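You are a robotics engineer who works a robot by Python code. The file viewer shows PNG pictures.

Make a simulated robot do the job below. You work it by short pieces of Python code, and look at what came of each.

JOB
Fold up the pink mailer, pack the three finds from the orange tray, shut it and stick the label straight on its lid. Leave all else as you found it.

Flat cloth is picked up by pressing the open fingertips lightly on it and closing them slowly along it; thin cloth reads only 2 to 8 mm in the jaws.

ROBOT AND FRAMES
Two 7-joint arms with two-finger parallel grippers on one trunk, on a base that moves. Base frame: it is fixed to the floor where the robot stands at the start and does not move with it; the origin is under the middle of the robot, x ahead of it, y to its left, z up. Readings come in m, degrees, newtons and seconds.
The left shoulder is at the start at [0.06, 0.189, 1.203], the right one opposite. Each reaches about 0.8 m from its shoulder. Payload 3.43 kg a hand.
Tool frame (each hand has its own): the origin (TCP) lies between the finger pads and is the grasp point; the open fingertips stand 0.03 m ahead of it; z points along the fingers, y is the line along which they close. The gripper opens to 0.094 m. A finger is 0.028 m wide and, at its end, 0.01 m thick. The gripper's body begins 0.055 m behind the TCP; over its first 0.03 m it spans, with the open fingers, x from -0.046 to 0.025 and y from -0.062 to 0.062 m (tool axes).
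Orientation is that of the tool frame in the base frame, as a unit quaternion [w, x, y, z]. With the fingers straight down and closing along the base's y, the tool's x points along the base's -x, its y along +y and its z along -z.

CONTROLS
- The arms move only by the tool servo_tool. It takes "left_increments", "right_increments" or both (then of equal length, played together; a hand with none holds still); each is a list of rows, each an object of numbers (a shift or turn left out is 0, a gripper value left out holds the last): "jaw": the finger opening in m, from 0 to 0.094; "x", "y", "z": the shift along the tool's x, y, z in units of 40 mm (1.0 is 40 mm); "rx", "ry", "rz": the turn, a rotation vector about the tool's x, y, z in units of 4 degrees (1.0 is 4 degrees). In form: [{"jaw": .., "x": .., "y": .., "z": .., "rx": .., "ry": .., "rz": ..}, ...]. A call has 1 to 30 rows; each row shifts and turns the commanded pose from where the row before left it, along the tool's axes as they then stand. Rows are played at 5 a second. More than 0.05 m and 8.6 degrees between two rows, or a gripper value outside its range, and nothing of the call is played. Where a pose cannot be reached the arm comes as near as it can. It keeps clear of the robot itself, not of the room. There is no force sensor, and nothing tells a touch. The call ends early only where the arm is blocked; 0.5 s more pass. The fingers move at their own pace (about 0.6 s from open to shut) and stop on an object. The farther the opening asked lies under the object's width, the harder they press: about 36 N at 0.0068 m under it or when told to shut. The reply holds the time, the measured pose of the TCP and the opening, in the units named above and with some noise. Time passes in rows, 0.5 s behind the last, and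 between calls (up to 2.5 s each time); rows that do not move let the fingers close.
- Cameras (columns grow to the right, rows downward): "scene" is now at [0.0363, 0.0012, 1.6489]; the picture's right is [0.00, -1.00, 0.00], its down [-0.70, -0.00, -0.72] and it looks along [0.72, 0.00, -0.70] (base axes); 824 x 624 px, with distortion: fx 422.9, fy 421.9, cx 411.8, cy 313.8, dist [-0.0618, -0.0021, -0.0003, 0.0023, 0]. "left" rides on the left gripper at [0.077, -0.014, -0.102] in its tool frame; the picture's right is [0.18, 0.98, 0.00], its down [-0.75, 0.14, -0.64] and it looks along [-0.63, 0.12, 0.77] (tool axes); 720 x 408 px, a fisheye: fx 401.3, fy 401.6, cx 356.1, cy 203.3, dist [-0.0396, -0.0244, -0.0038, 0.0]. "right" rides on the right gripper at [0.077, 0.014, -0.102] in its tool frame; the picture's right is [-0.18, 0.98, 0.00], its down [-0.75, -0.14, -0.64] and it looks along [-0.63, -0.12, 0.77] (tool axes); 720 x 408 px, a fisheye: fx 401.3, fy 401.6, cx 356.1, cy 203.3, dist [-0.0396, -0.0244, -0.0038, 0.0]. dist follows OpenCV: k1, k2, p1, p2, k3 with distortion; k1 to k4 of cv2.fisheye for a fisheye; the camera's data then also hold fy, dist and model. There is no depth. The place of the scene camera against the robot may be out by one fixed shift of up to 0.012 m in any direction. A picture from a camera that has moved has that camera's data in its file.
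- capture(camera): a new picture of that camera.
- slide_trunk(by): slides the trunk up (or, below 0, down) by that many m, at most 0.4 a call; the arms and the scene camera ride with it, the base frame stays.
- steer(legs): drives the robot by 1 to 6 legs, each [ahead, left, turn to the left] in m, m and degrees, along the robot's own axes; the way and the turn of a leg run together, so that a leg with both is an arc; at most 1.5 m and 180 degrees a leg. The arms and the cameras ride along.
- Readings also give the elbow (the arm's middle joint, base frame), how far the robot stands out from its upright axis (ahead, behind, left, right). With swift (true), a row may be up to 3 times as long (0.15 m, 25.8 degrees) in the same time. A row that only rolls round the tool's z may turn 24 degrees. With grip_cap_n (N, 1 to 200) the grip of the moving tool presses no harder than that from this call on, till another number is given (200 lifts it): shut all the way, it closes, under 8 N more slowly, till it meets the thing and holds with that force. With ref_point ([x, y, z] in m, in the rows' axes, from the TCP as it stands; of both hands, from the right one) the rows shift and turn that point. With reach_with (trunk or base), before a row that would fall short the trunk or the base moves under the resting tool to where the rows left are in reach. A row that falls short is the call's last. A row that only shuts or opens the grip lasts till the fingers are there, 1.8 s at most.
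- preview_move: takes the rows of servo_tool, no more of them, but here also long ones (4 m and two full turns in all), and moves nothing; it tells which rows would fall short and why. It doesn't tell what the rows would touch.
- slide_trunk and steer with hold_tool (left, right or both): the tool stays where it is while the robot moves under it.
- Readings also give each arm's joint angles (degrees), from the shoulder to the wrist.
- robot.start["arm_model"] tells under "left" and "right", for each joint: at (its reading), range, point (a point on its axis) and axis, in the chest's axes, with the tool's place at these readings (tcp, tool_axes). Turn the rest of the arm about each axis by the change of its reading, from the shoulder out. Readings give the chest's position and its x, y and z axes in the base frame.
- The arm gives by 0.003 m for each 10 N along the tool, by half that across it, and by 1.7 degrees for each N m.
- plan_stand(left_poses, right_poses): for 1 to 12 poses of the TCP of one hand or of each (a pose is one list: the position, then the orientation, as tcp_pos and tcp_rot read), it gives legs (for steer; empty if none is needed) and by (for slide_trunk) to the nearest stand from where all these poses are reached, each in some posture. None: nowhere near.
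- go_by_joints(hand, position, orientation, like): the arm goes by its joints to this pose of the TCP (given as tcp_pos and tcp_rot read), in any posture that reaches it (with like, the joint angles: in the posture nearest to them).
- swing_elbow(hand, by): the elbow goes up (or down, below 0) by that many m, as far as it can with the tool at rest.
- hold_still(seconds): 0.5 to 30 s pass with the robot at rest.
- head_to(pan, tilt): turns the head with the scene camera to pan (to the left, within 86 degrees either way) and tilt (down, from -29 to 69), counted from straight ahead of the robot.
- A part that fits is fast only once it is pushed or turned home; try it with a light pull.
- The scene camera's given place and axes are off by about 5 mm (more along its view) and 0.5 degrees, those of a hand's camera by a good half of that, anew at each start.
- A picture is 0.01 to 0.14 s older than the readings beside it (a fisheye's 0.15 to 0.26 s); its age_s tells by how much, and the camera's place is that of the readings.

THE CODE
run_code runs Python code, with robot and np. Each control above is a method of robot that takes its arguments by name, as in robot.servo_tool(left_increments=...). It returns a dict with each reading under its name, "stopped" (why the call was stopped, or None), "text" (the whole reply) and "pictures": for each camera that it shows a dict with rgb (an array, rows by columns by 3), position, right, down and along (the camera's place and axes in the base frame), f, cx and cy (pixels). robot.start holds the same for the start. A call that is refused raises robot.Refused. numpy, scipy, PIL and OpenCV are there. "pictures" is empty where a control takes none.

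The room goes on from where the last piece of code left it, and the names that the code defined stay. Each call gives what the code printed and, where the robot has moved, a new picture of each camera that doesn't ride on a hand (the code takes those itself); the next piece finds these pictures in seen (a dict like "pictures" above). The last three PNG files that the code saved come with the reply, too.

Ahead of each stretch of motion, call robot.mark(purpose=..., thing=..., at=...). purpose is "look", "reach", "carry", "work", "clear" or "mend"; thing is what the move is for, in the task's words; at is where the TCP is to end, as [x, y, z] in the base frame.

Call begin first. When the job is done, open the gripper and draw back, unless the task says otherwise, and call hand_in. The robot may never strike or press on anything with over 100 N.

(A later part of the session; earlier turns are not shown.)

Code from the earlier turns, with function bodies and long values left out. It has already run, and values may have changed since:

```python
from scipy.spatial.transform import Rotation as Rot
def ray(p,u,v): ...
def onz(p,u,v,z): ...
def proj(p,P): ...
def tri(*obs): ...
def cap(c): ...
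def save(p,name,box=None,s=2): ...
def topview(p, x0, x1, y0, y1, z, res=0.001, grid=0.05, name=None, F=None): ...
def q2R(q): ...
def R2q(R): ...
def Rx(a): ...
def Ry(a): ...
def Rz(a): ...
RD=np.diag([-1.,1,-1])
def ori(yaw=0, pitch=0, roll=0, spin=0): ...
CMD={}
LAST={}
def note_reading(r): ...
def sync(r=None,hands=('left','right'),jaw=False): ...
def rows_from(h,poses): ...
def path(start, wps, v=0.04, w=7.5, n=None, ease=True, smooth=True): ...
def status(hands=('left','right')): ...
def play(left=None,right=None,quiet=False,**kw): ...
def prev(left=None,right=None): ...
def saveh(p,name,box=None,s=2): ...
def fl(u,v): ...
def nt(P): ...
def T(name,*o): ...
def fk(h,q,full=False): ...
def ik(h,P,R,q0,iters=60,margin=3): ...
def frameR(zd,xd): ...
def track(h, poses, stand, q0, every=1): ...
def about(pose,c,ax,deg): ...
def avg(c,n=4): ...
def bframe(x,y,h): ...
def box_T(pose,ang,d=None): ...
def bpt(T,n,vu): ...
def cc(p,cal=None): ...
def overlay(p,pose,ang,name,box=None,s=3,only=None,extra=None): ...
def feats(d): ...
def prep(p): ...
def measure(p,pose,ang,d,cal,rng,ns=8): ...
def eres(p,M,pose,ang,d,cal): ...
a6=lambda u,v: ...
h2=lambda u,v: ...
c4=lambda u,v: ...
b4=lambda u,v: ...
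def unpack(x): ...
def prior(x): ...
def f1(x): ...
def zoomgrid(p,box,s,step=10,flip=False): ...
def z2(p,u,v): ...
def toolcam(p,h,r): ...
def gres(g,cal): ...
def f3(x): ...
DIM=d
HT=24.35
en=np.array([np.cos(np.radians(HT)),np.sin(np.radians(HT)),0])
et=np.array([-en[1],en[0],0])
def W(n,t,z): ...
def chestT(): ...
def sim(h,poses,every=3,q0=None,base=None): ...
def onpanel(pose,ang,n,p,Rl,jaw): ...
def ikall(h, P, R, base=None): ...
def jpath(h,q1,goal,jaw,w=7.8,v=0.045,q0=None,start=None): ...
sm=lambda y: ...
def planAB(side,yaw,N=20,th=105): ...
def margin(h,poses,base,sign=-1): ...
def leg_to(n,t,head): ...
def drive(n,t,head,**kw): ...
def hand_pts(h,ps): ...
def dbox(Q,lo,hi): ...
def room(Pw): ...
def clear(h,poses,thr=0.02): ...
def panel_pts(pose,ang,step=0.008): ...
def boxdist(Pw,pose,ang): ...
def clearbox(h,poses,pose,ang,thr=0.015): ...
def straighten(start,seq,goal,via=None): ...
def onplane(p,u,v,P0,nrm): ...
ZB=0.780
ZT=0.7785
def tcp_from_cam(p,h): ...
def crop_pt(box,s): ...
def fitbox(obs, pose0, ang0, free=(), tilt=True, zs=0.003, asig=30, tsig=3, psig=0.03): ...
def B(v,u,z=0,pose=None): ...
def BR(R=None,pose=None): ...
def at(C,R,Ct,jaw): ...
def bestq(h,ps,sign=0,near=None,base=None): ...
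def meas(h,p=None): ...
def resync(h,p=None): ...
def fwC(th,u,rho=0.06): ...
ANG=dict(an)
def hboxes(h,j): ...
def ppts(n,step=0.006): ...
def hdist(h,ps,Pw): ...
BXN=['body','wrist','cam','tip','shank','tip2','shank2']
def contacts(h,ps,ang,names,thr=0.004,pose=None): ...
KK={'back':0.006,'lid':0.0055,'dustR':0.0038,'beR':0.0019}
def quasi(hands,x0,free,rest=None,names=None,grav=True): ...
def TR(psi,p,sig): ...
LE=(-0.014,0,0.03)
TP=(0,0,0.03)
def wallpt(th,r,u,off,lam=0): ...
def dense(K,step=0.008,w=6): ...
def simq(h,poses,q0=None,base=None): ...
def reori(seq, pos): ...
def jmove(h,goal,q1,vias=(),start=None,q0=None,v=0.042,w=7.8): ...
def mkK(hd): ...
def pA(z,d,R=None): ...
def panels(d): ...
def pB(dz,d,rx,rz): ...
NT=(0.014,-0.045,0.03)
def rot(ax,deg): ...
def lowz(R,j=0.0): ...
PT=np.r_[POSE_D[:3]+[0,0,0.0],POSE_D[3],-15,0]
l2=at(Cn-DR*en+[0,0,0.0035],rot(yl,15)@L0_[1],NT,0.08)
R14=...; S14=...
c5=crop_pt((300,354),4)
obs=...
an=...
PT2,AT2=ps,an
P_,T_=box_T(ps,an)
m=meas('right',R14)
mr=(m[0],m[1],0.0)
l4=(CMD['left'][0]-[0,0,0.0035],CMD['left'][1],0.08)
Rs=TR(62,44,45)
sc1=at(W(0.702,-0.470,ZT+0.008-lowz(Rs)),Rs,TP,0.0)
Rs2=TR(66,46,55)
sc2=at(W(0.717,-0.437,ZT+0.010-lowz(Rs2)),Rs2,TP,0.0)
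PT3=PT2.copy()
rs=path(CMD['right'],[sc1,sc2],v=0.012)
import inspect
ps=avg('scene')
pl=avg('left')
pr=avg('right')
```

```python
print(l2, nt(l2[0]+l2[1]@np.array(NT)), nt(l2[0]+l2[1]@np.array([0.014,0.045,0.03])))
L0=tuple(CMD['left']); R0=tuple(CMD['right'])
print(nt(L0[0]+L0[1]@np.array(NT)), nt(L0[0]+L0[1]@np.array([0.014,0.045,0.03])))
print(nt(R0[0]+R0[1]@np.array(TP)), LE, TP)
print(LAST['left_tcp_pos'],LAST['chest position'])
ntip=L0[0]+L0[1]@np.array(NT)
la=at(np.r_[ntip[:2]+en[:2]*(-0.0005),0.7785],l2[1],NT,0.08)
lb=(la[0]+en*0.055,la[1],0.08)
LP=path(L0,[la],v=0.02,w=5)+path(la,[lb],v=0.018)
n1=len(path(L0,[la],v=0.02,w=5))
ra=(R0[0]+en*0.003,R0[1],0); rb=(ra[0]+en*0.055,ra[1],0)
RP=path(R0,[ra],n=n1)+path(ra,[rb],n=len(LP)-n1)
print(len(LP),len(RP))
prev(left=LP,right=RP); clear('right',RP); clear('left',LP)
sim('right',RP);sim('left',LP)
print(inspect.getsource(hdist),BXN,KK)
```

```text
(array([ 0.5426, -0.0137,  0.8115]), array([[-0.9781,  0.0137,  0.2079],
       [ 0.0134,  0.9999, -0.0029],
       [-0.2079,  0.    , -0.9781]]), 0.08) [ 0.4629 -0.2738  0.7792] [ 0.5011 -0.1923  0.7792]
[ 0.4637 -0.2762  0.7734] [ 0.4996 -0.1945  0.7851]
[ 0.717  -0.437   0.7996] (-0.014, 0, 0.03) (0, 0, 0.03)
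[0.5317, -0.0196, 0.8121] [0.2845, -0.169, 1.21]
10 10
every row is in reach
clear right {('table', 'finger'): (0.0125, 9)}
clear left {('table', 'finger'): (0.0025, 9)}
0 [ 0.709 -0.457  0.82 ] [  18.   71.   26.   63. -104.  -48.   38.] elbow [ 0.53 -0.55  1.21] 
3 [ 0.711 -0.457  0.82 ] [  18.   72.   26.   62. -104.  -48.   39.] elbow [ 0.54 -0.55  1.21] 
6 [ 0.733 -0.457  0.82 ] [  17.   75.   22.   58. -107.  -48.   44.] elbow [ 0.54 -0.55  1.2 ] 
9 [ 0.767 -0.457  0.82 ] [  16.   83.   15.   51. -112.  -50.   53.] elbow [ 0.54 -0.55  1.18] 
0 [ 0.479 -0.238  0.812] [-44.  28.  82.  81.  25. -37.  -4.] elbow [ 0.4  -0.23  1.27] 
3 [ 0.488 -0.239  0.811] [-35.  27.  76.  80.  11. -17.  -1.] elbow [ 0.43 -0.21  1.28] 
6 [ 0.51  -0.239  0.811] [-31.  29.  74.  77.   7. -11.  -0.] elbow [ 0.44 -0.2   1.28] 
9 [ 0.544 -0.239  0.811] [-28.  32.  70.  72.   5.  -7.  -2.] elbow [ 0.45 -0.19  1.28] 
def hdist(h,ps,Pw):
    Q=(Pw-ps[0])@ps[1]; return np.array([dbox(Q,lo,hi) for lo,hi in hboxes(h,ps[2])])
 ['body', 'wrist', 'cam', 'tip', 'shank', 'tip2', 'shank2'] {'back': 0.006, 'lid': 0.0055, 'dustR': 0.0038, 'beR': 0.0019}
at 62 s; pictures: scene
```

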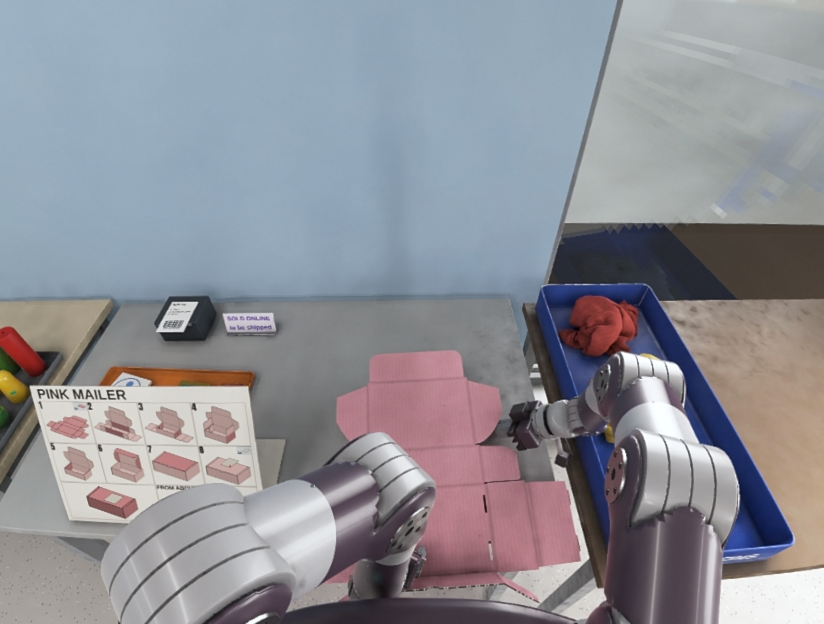

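```python
la=at(np.r_[ntip[:2],0.7788],l2[1],NT,0.08)
lb=(la[0]+en*0.055,la[1],0.08)
LP=path(L0,[la],v=0.02,w=5)+path(la,[lb],v=0.018)
robot.mark(purpose='work',thing='pink mailer',at=list(map(float,lb[0])))
play(left=LP,right=RP)
ps=avg('scene');pl=avg('left');pr=avg('right')
P4=np.r_[W(0.565,-0.294,ZB),26.1,0,0]
A4=dict(ANG,back=8,lid=3)
overlay(ps,P4,A4,'s.png',(280,280,640,624),4);saveh(pl,'l.png');saveh(pr,'r.png')
```

```text
STOPPED stopped in row 9 (left hand): the arm was blocked; the commanded pose is now the measured one
clock: 64.0
left_tcp_pos: [0.5593, -0.0073, 0.8149]
left_tcp_rot: [0.095, 0.004, 0.995, 0.0]
left_opening: 0.0797
left_joint angles: [-32.2, 27.6, 72.9, 78.9, 8.5, -10.5, -1.0]
left_elbow: [0.4785, -0.0013, 1.2848]
right_tcp_pos: [0.856, -0.1169, 0.821]
right_tcp_rot: [0.242, -0.595, 0.703, 0.304]
right_opening: 0.0001
right_joint angles: [17.3, 74.5, 22.5, 59.2, -107.2, -48.4, 43.6]
right_elbow: [0.7188, -0.283, 1.1974]
left joints allow a turn about the tool's z of: [170.0, -270.0]
right joints allow a turn about the tool's z of: [130.0, -240.0]
trunk travel left (down, up): [-0.782, 0.208]
robot x, y, heading: [0.2857, -0.1685, 24.2]
stands out: [0.582, 0.263, 0.278, 0.374]
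chest position: [0.2848, -0.1687, 1.2099]
chest axes: [[0.9123, 0.4096, -0.0017], [-0.4096, 0.9123, 0.0008], [0.0019, -0.0001, 1.0]]
head pan, tilt: [0.2, 44.1]
stopped in row 9 (left hand): the arm was blocked; the commanded pose is now the measured one
t 64.0 rows 10
left pos [ 0.5593 -0.0073  0.8149] err mm [-35.2 -14.4   3.8] rot err [0.1 1.1 0.3] jaw 0.0797 q [-32.2, 27.6, 72.9, 78.9, 8.5, -10.5, -1.0]
right pos [ 0.856  -0.1169  0.821 ] err mm [-30.9 -16.7   0.5] rot err [-0.3  0.2 -0.1] jaw 0.0001 q [17.3, 74.5, 22.5, 59.2, -107.2, -48.4, 43.6]
at 64 s; pictures: scene, s.png, l.png, r.png
```

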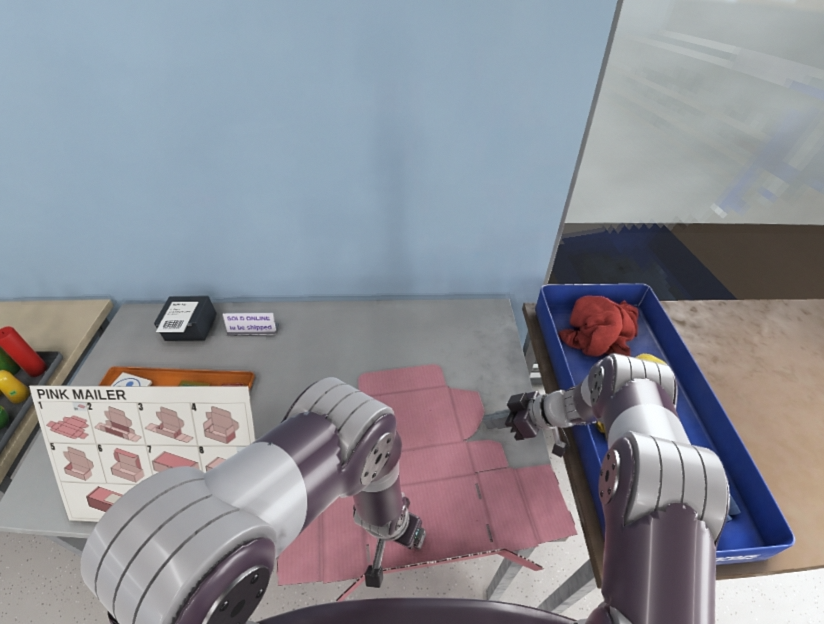

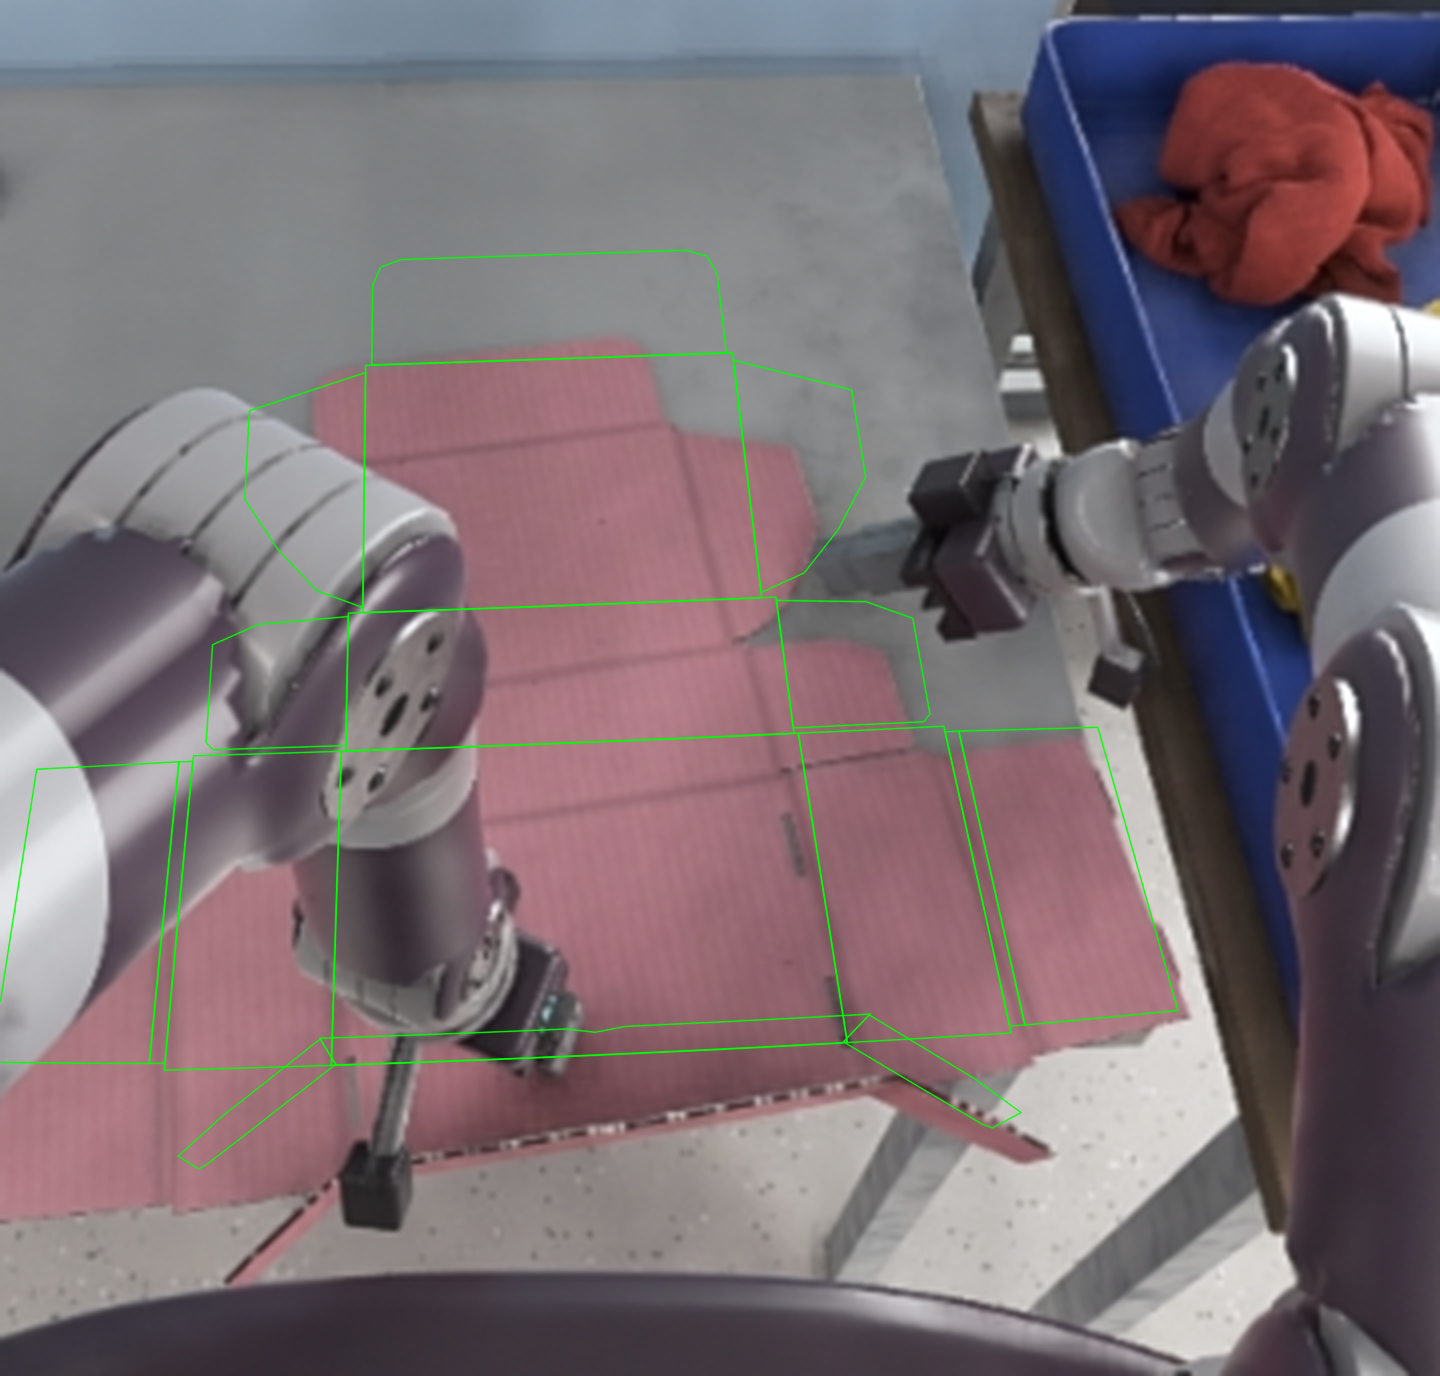

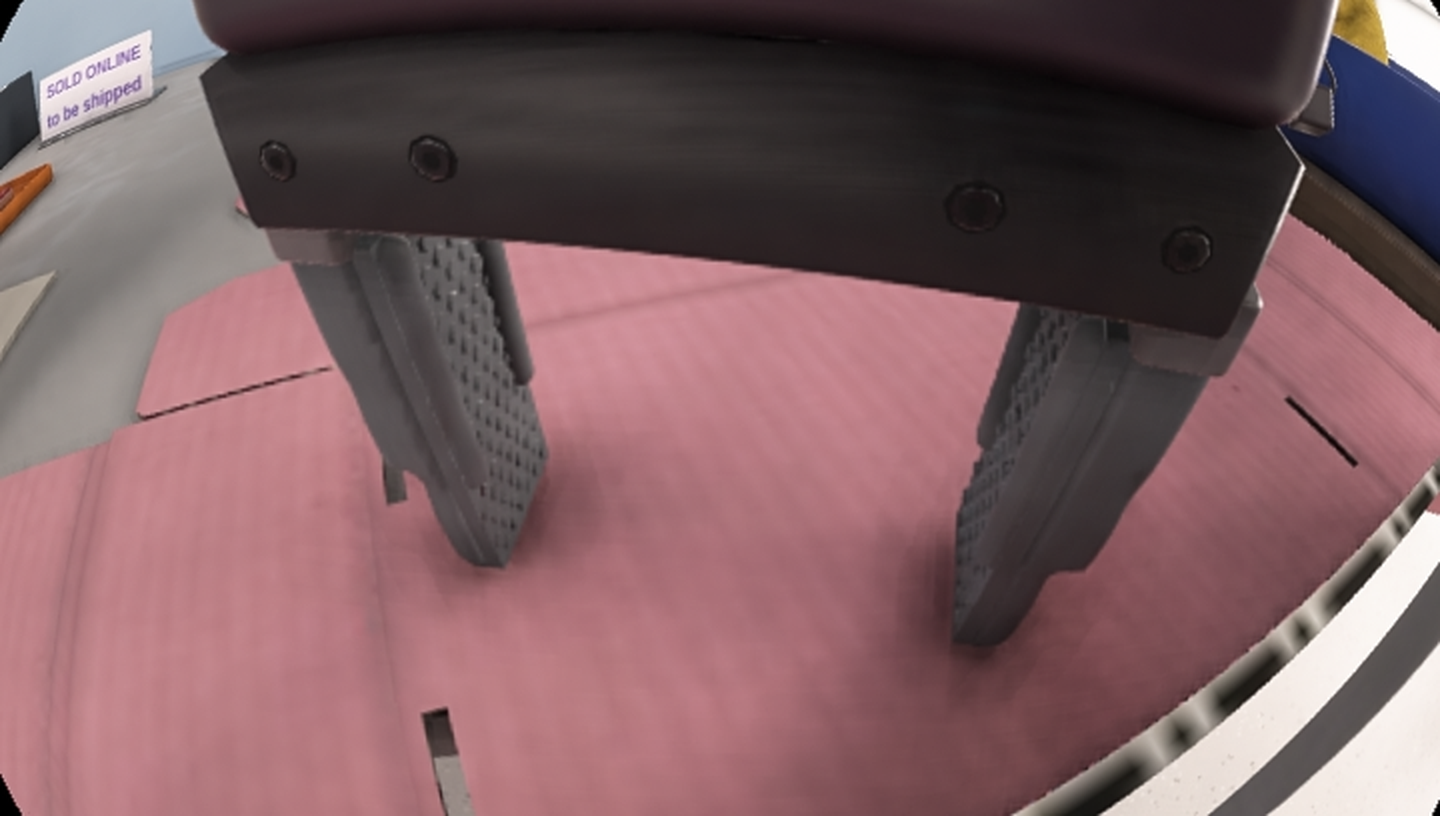

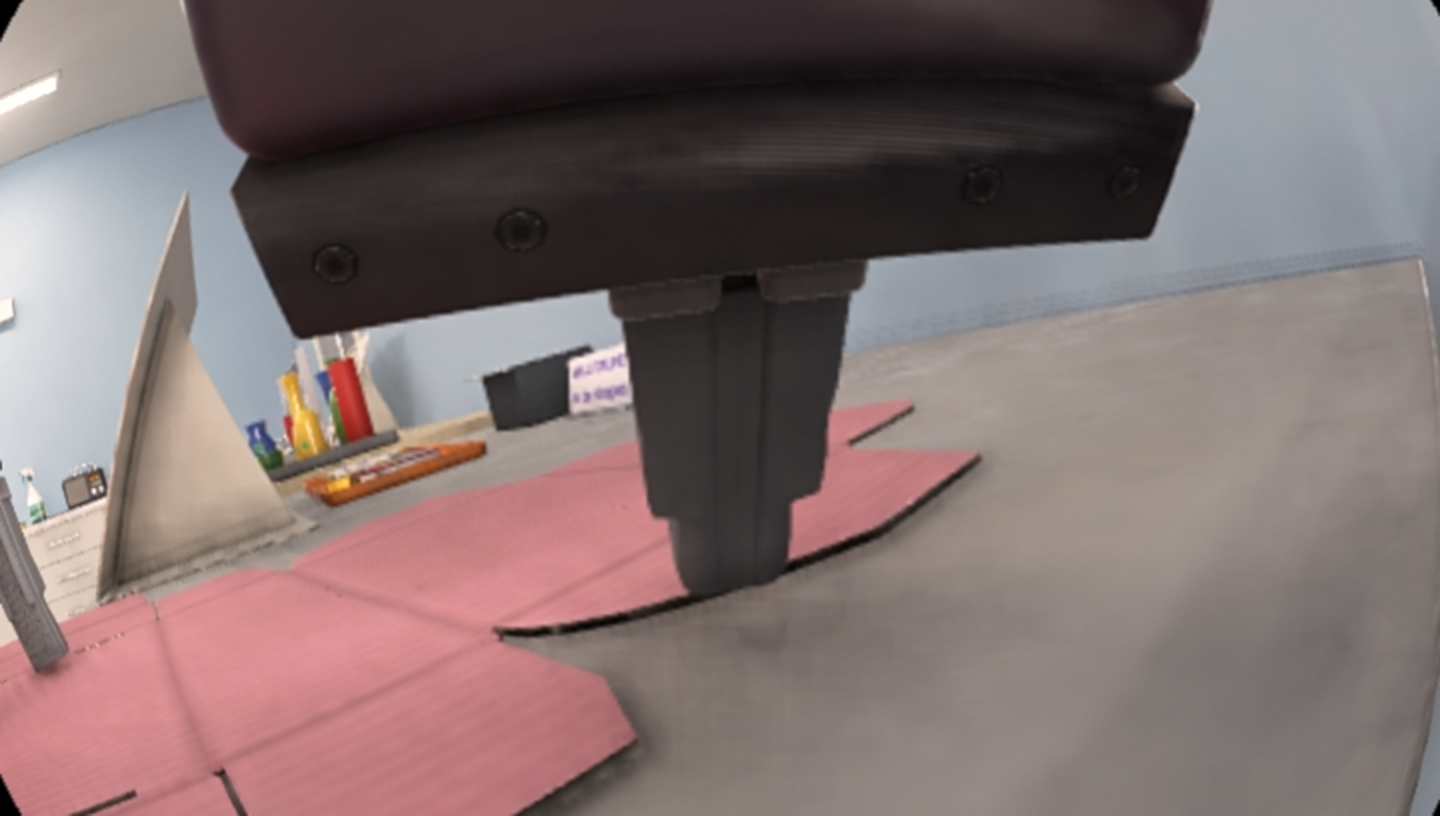

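```python
resync('left',pl); resync('right',pr); print(CMD)
c=crop_pt((280,280,640,624),4)
obs=[(ps,'floor',2,c(788,770)),(ps,'inR',2,c(1088,738)),(ps,'inR',1,c(1188,1017)),(ps,'lid',3,c(736,641)),(ps,'dustR',4,c(797,447)),(ps,'tuck',7,c(667,425)),(ps,'outL',1,c(175,1213)),
(ps,'front',5,c(897,1078)),(pr,'lid',3,fl(497,631)),(pr,'dustR',4,fl(978,453)),(pr,'floor',2,fl(218,772)),(pr,'beR',3,fl(603,678)),(pr,'beR',4,fl(636,738))]
P5,A5=fitbox(obs[:10]+[obs[10]],np.r_[W(0.53,-0.294,ZB),31],ANG,free=['front','back','lid','dustR'],tilt=False)
overlay(ps,P5,A5,'s.png',(280,280,640,624),4);overlay(pr,P5,A5,'r.png',None,2);overlay(pl,P5,A5,'l.png',None,2)
```

```text
{'left': [array([ 0.5594, -0.0077,  0.8149]), array([[-0.9817,  0.0075,  0.1901],
       [ 0.0077,  1.    ,  0.0001],
       [-0.1901,  0.0015, -0.9818]]), np.float64(0.08)], 'right': [array([ 0.8549, -0.1163,  0.8212]), array([[-0.1719, -0.9848, -0.0248],
       [-0.6903,  0.1024,  0.7162],
       [-0.7028,  0.1403, -0.6974]]), np.float64(0.0)]}
[[-1.3, -0.6], [-2.4, -2.4], [0.7, -2.0], [-1.7, -0.2], [-1.8, -2.0], [-1.0, 0.2], [-1.1, -3.1], [1.3, -0.2], [4.0, -0.5], [-7.9, 0.2], [0.5, -0.9]]
nt [ 0.5301 -0.2936  0.784 ] skew 8.4 tilt [-0. -0.] {'front': (76.2, 0.9), 'back': (-0.1, 0.4), 'lid': (-3.1, 1.2), 'dustR': (5.3, 2.0)}
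at 64 s; pictures: s.png, r.png, l.png
```

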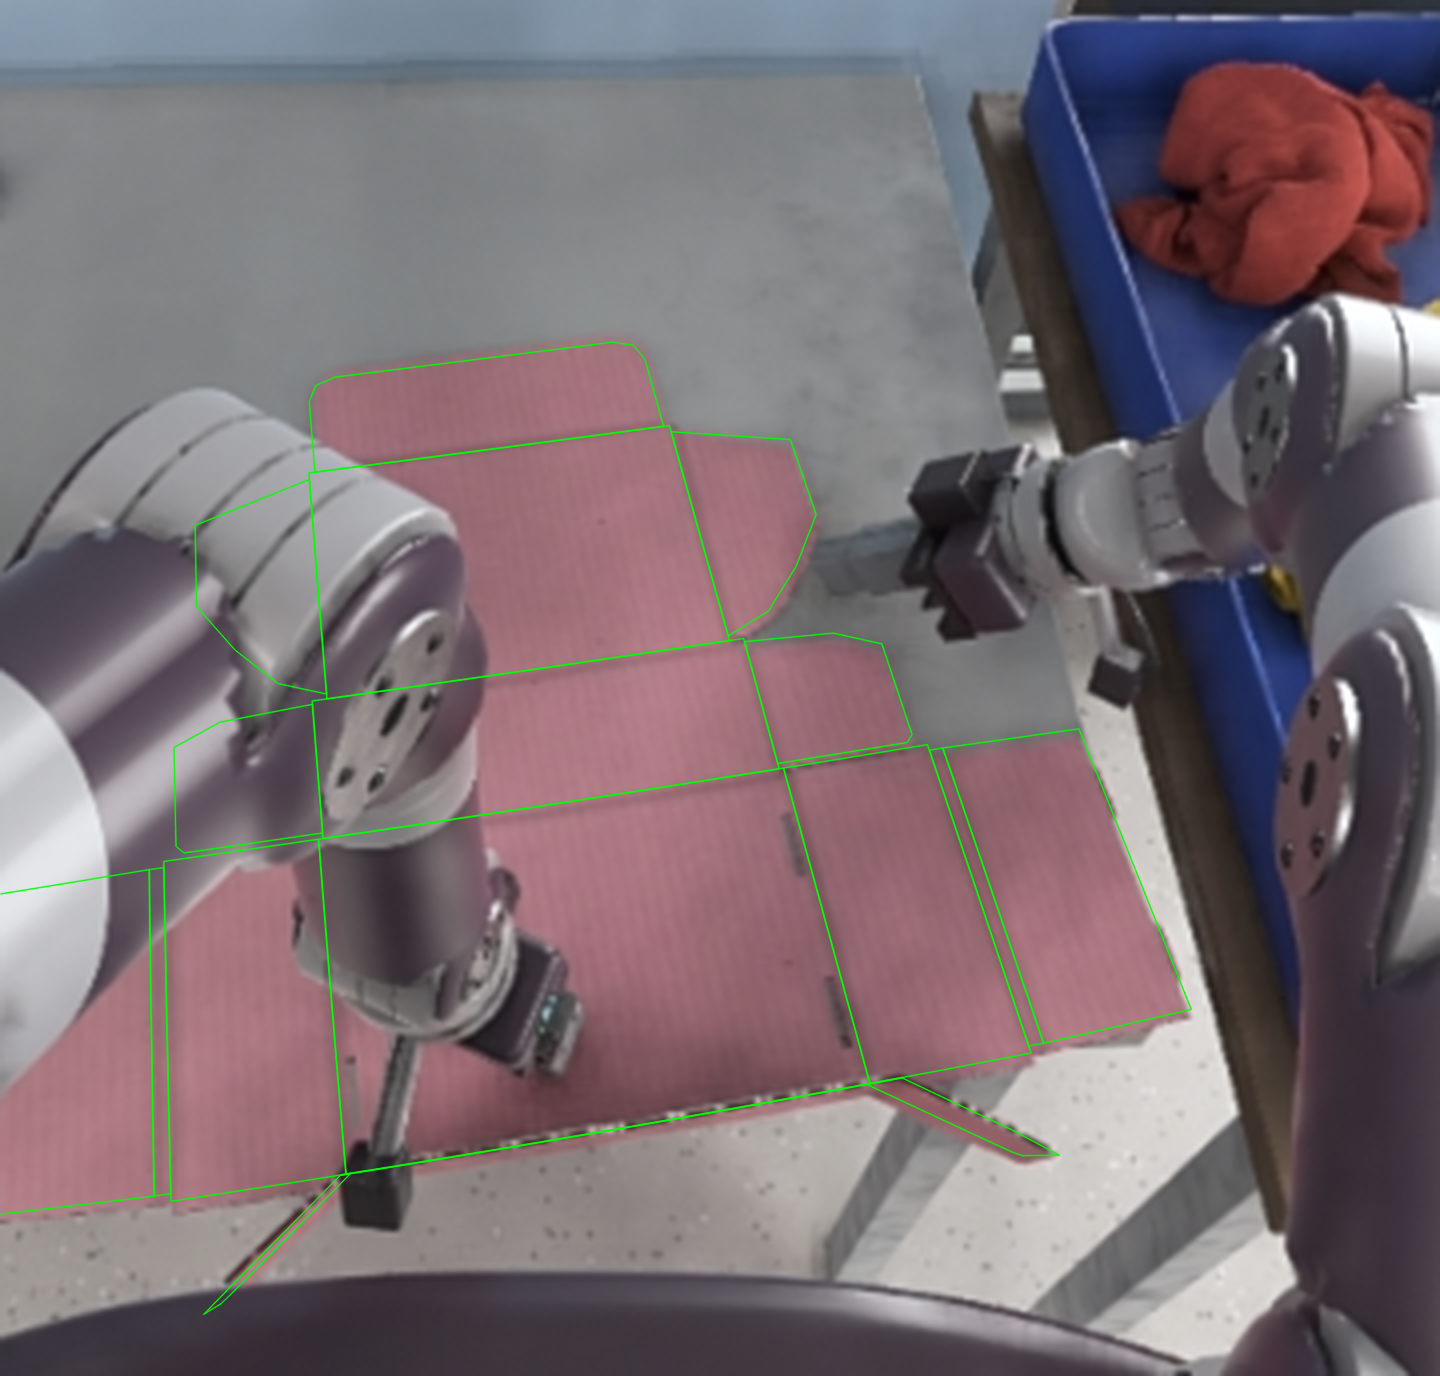

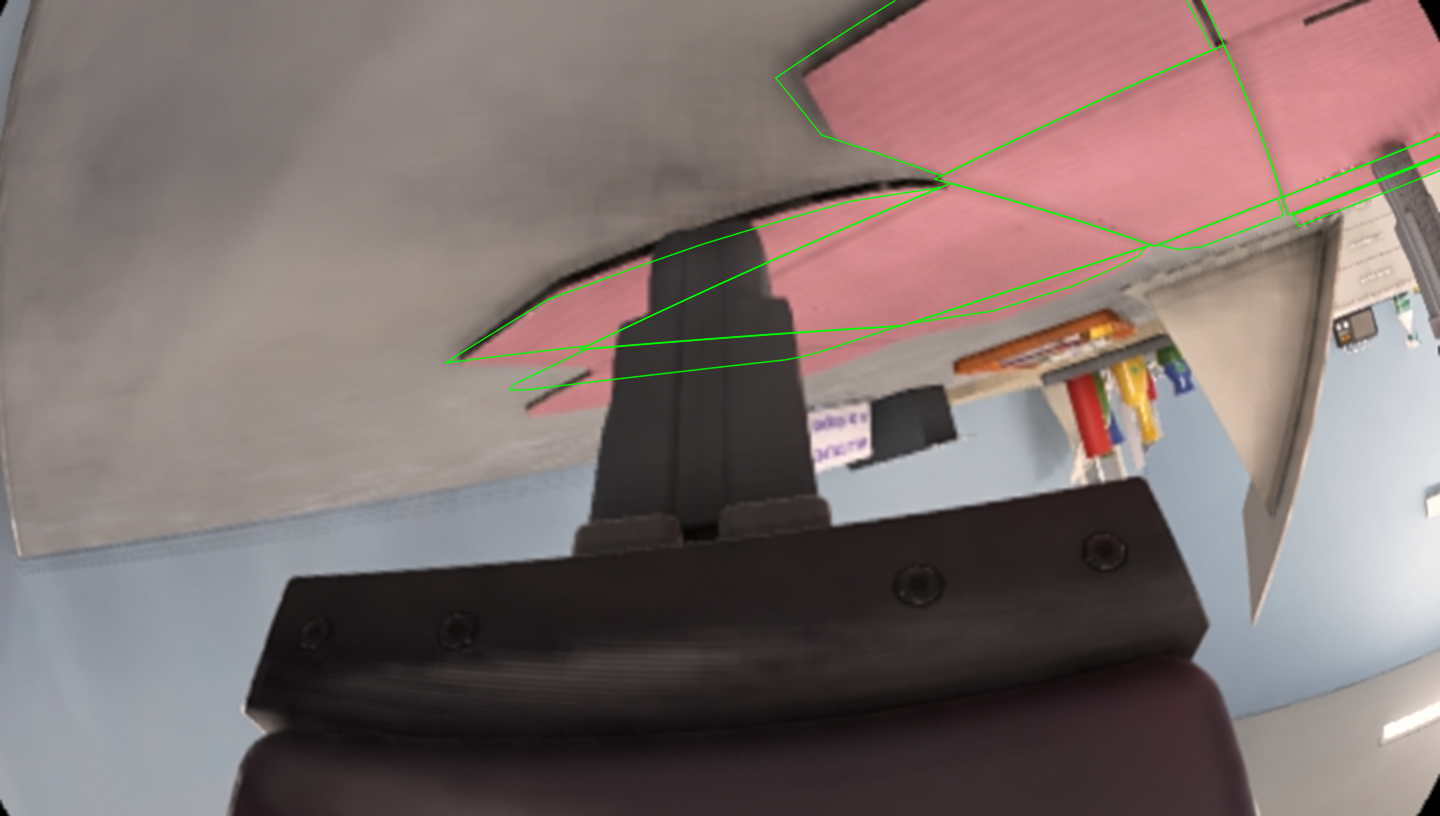

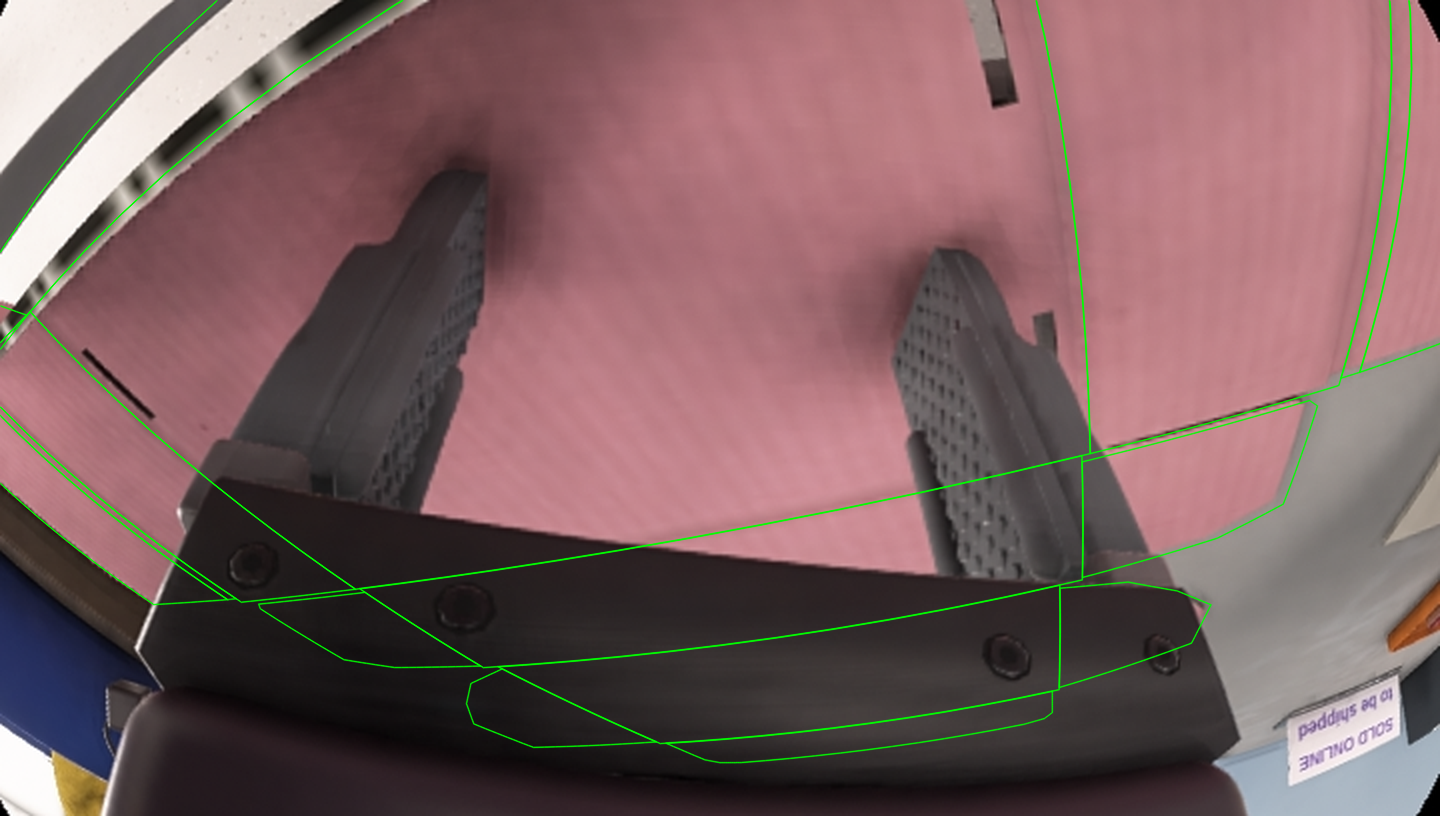

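```python
f2=lambda u,v:h2(u,v)
obs=[(ps,'floor',2,c(788,770)),(ps,'inR',2,c(1088,738)),(ps,'inR',1,c(1188,1017)),(ps,'lid',3,c(736,641)),(ps,'dustR',4,c(797,447)),(ps,'tuck',7,c(667,425)),(ps,'outL',1,c(175,1213)),
(ps,'front',5,c(897,1078)),(pr,'lid',3,fl(497,631)),(pr,'dustR',4,fl(978,453)),(pr,'floor',2,fl(218,772)),(pr,'beR',3,fl(603,678)),(pr,'beR',2,fl(636,738)),(pl,'beL',1,fl(137,413))]
Pn=panels(DIM); print(Pn['floor'][3],Pn['beR'][3],Pn['lid'][3])
obs[0]=(ps,'floor',2,c(788,770))
P5,A5=fitbox(obs[:11],np.r_[W(0.53,-0.294,ZB),31],ANG,free=['front','back','lid'],tilt=True)
overlay(ps,P5,A5,'s.png',(280,280,640,624),4);overlay(pr,P5,A5,'r.png',None,2);overlay(pl,P5,A5,'l.png',None,2)
for tp in (NT,(0.014,0.045,0.03)): print(nt(CMD['left'][0]+CMD['left'][1]@np.array(tp)))
print(nt(CMD['right'][0]+CMD['right'][1]@np.array(TP)))
```

```text
[(np.float64(-0.07955365207755259), np.float64(0.12344030507406425)), (np.float64(0.07955365207755259), np.float64(0.12344030507406425)), (np.float64(0.07955365207755259), np.float64(-0.12344030507406425)), (np.float64(-0.07955365207755259), np.float64(-0.12344030507406425))] [(np.float64(0.0825536520775526), np.float64(-0.12110322810400677)), (np.float64(0.0825536520775526), np.float64(-0.19273957949262788)), (np.float64(0.0865536520775526), np.float64(-0.19673957949262788)), (np.float64(0.1414437464146785), np.float64(-0.19673957949262788)), (np.float64(0.1524437464146785), np.float64(-0.1717395794926279)), (np.float64(0.1554437464146785), np.float64(-0.12110322810400677))] [(np.float64(0.1574437464146785), np.float64(0.11296722469900329)), (np.float64(0.313198794282058), np.float64(0.11296722469900329)), (np.float64(0.313198794282058), np.float64(-0.11296722469900329)), (np.float64(0.1574437464146785), np.float64(-0.11296722469900329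))]
[[-0.9, -0.8], [-2.0, -2.9], [-0.3, -0.9], [-1.5, -0.3], [-1.5, -2.0], [-0.7, -1.5], [0.7, -1.3], [0.3, -0.1], [3.5, -0.5], [-9.0, -0.0], [0.7, -0.5]]
nt [ 0.5302 -0.2945  0.7779] skew 8.5 tilt [-4.1 -0.4] {'front': (82.0, 1.7), 'back': (-4.4, 1.4), 'lid': (-0.3, 0.7)}
[ 0.4803 -0.2751  0.7827]
[ 0.518  -0.1934  0.7828]
[ 0.7391 -0.4385  0.8002]
at 64 s; pictures: s.png, r.png, l.png
```

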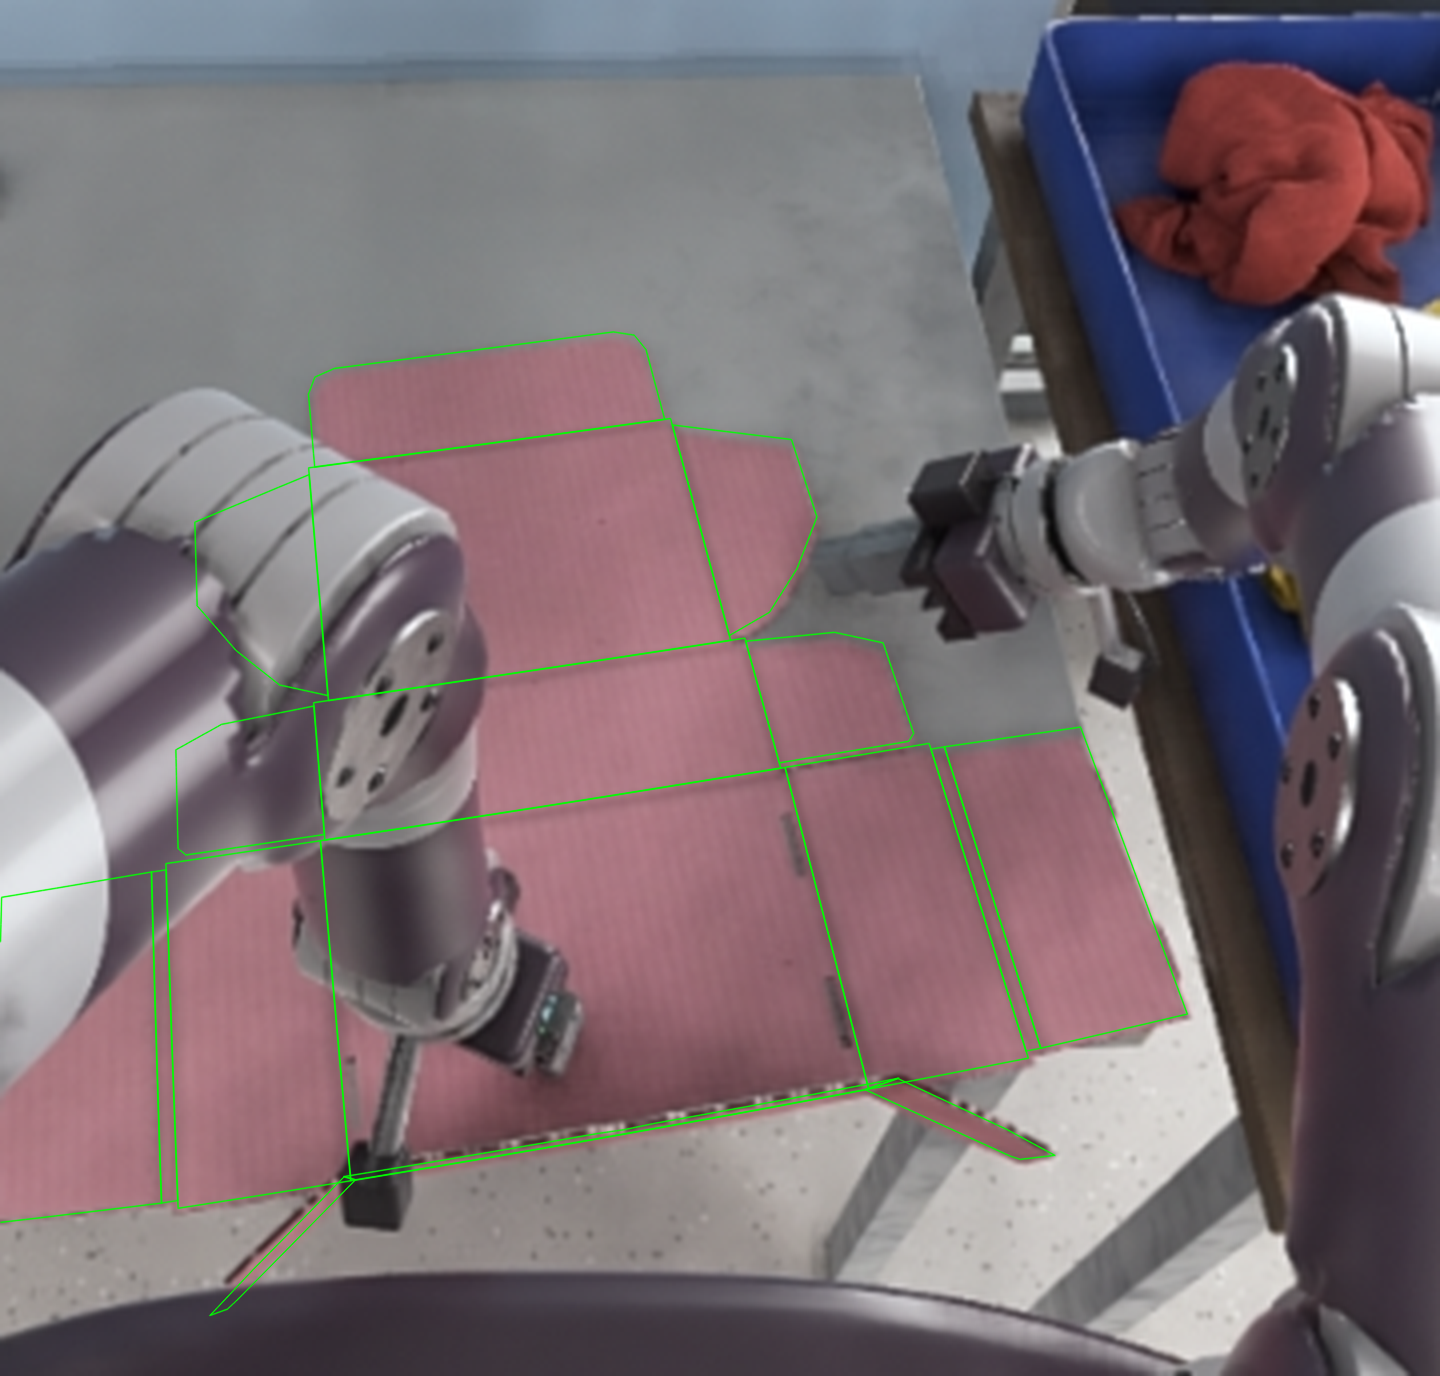

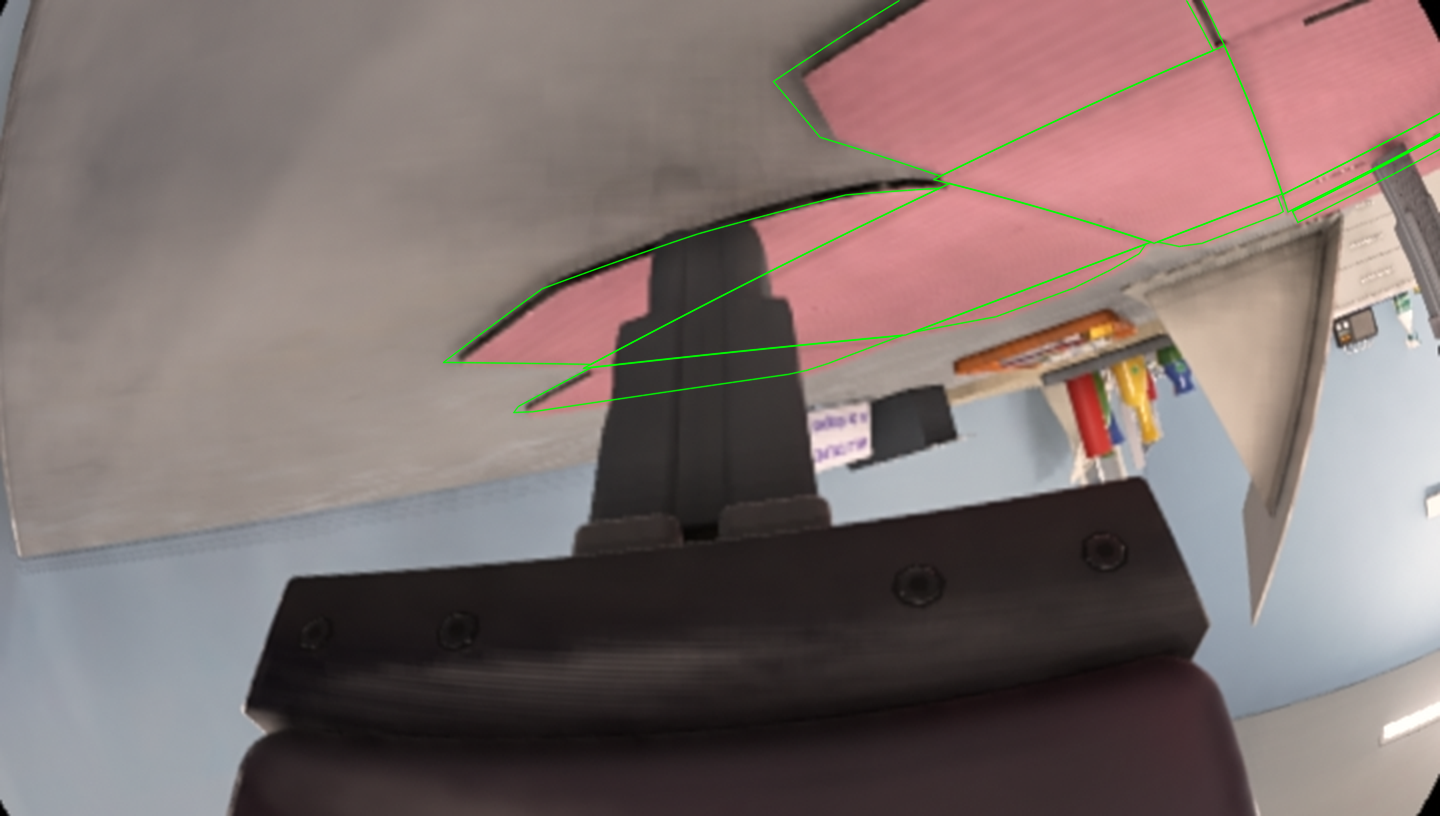

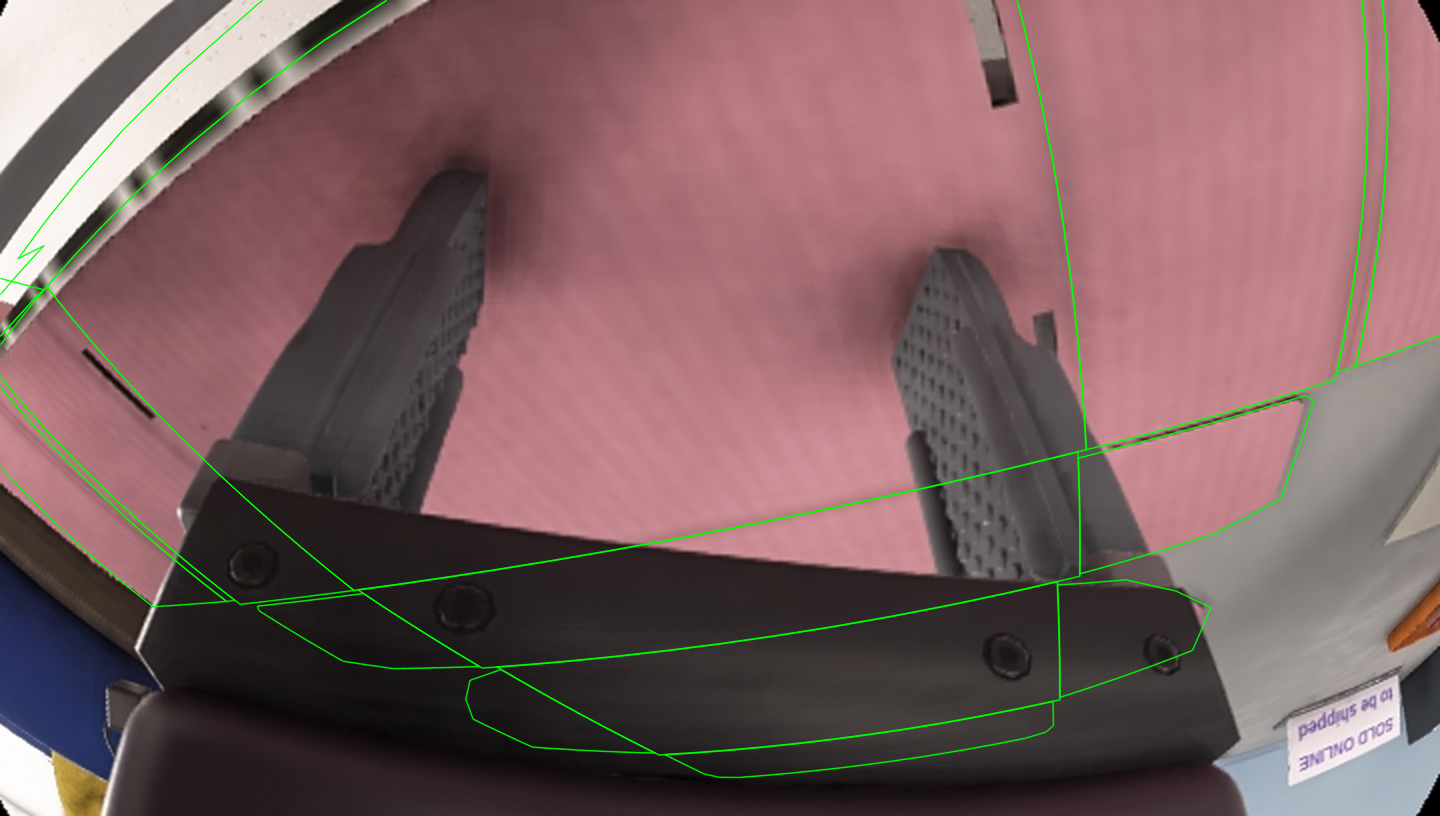

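```python
POSE=np.r_[W(0.528,-0.294,ZB),HT+8.4,0,0]
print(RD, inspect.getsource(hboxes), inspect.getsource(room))
L0=tuple(CMD['left']); R0=tuple(CMD['right'])
ntip=L0[0]+L0[1]@np.array(NT)
la=at(np.r_[ntip[:2],0.7794],l2[1],NT,0.08)
Rb=Rz(-6.0)@l2[1]
lb=at(W(0.4635,-0.276,0.7794),Rb,NT,0.08)
lc=at(W(0.4637,-0.276,0.7734),rot(et,-19)@Rb,NT,0.08)
LP=path(L0,[la],n=1)+path(la,[lb],v=0.01,w=3)+path(lb,[lc],w=5)
# expected tipped pose
def tipped(pose,deg):
    c0=W(0.4915,0,ZT); Rr=rot(et,-deg); p=c0+Rr@(pose[:3]-c0); R=Rr@Rz(pose[3]); e=Rot.from_matrix(R).as_euler('ZYX',degrees=True); return np.r_[p,e]
Pf=np.r_[W(0.4635,-0.276,ZB)+Rz(-6)@(POSE[:3]-np.r_[ntip[:2],ZB]),POSE[3]-6,0,0]; Pt=tipped(Pf,11); print(nt(Pf[:3]),Pt,PT3)
P_,T_=box_T(Pt,dict(ANG,back=-1)); E=bpt(T_,'dustR',[0.245,-0.183])[0]; print('edge',nt(E))
def pinR(head,pit,pose=None):
    # tool heading (box frame) and tilt from the vertical, closing axis in the vertical plane, camera toward the robot
    z=np.array([np.cos(np.radians(head))*np.sin(np.radians(pit)),np.sin(np.radians(head))*np.sin(np.radians(pit)),-np.cos(np.radians(pit))])
    return BR(frameR(z,[-np.sin(np.radians(head)),np.cos(np.radians(head)),0]),pose)
for hd in (80,90,100,110):
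    Rr=pinR(hd,48,Pf); ps_=(E+np.array([0,0,0.004]),Rr,0.06); q=bestq('right',ps_,-1); print(hd,None if q is None else np.round(q)); clear('right',[ps_],0.05)
```

```text
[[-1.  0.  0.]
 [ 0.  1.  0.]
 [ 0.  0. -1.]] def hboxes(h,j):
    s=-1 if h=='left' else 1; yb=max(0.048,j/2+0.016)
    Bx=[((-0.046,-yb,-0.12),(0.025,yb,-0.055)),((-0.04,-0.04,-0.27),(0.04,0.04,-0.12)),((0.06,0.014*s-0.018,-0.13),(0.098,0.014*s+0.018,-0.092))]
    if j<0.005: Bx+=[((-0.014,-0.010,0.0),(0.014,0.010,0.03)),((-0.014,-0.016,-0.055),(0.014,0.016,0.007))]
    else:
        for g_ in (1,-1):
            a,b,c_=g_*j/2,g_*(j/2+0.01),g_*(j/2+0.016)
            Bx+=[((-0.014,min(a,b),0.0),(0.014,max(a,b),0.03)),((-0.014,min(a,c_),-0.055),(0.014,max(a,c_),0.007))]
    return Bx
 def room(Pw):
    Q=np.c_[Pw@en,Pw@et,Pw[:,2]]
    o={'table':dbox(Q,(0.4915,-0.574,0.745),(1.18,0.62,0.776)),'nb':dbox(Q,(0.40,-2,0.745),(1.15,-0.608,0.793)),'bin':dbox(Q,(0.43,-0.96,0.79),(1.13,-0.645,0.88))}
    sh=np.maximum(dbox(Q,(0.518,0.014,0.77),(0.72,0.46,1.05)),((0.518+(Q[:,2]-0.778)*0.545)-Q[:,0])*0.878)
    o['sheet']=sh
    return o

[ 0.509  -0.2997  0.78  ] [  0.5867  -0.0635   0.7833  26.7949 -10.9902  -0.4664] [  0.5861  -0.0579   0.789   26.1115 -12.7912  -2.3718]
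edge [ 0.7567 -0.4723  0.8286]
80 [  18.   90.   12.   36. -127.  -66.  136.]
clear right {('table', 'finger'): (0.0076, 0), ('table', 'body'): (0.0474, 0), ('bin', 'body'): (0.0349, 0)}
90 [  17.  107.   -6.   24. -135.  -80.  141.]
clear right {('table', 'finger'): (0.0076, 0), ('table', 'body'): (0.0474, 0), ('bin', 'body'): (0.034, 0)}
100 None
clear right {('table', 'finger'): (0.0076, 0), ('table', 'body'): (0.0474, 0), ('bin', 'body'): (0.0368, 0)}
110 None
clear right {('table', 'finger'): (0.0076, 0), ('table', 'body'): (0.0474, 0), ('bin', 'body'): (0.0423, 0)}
at 64 s; pictures: none, as the robot has not moved
```

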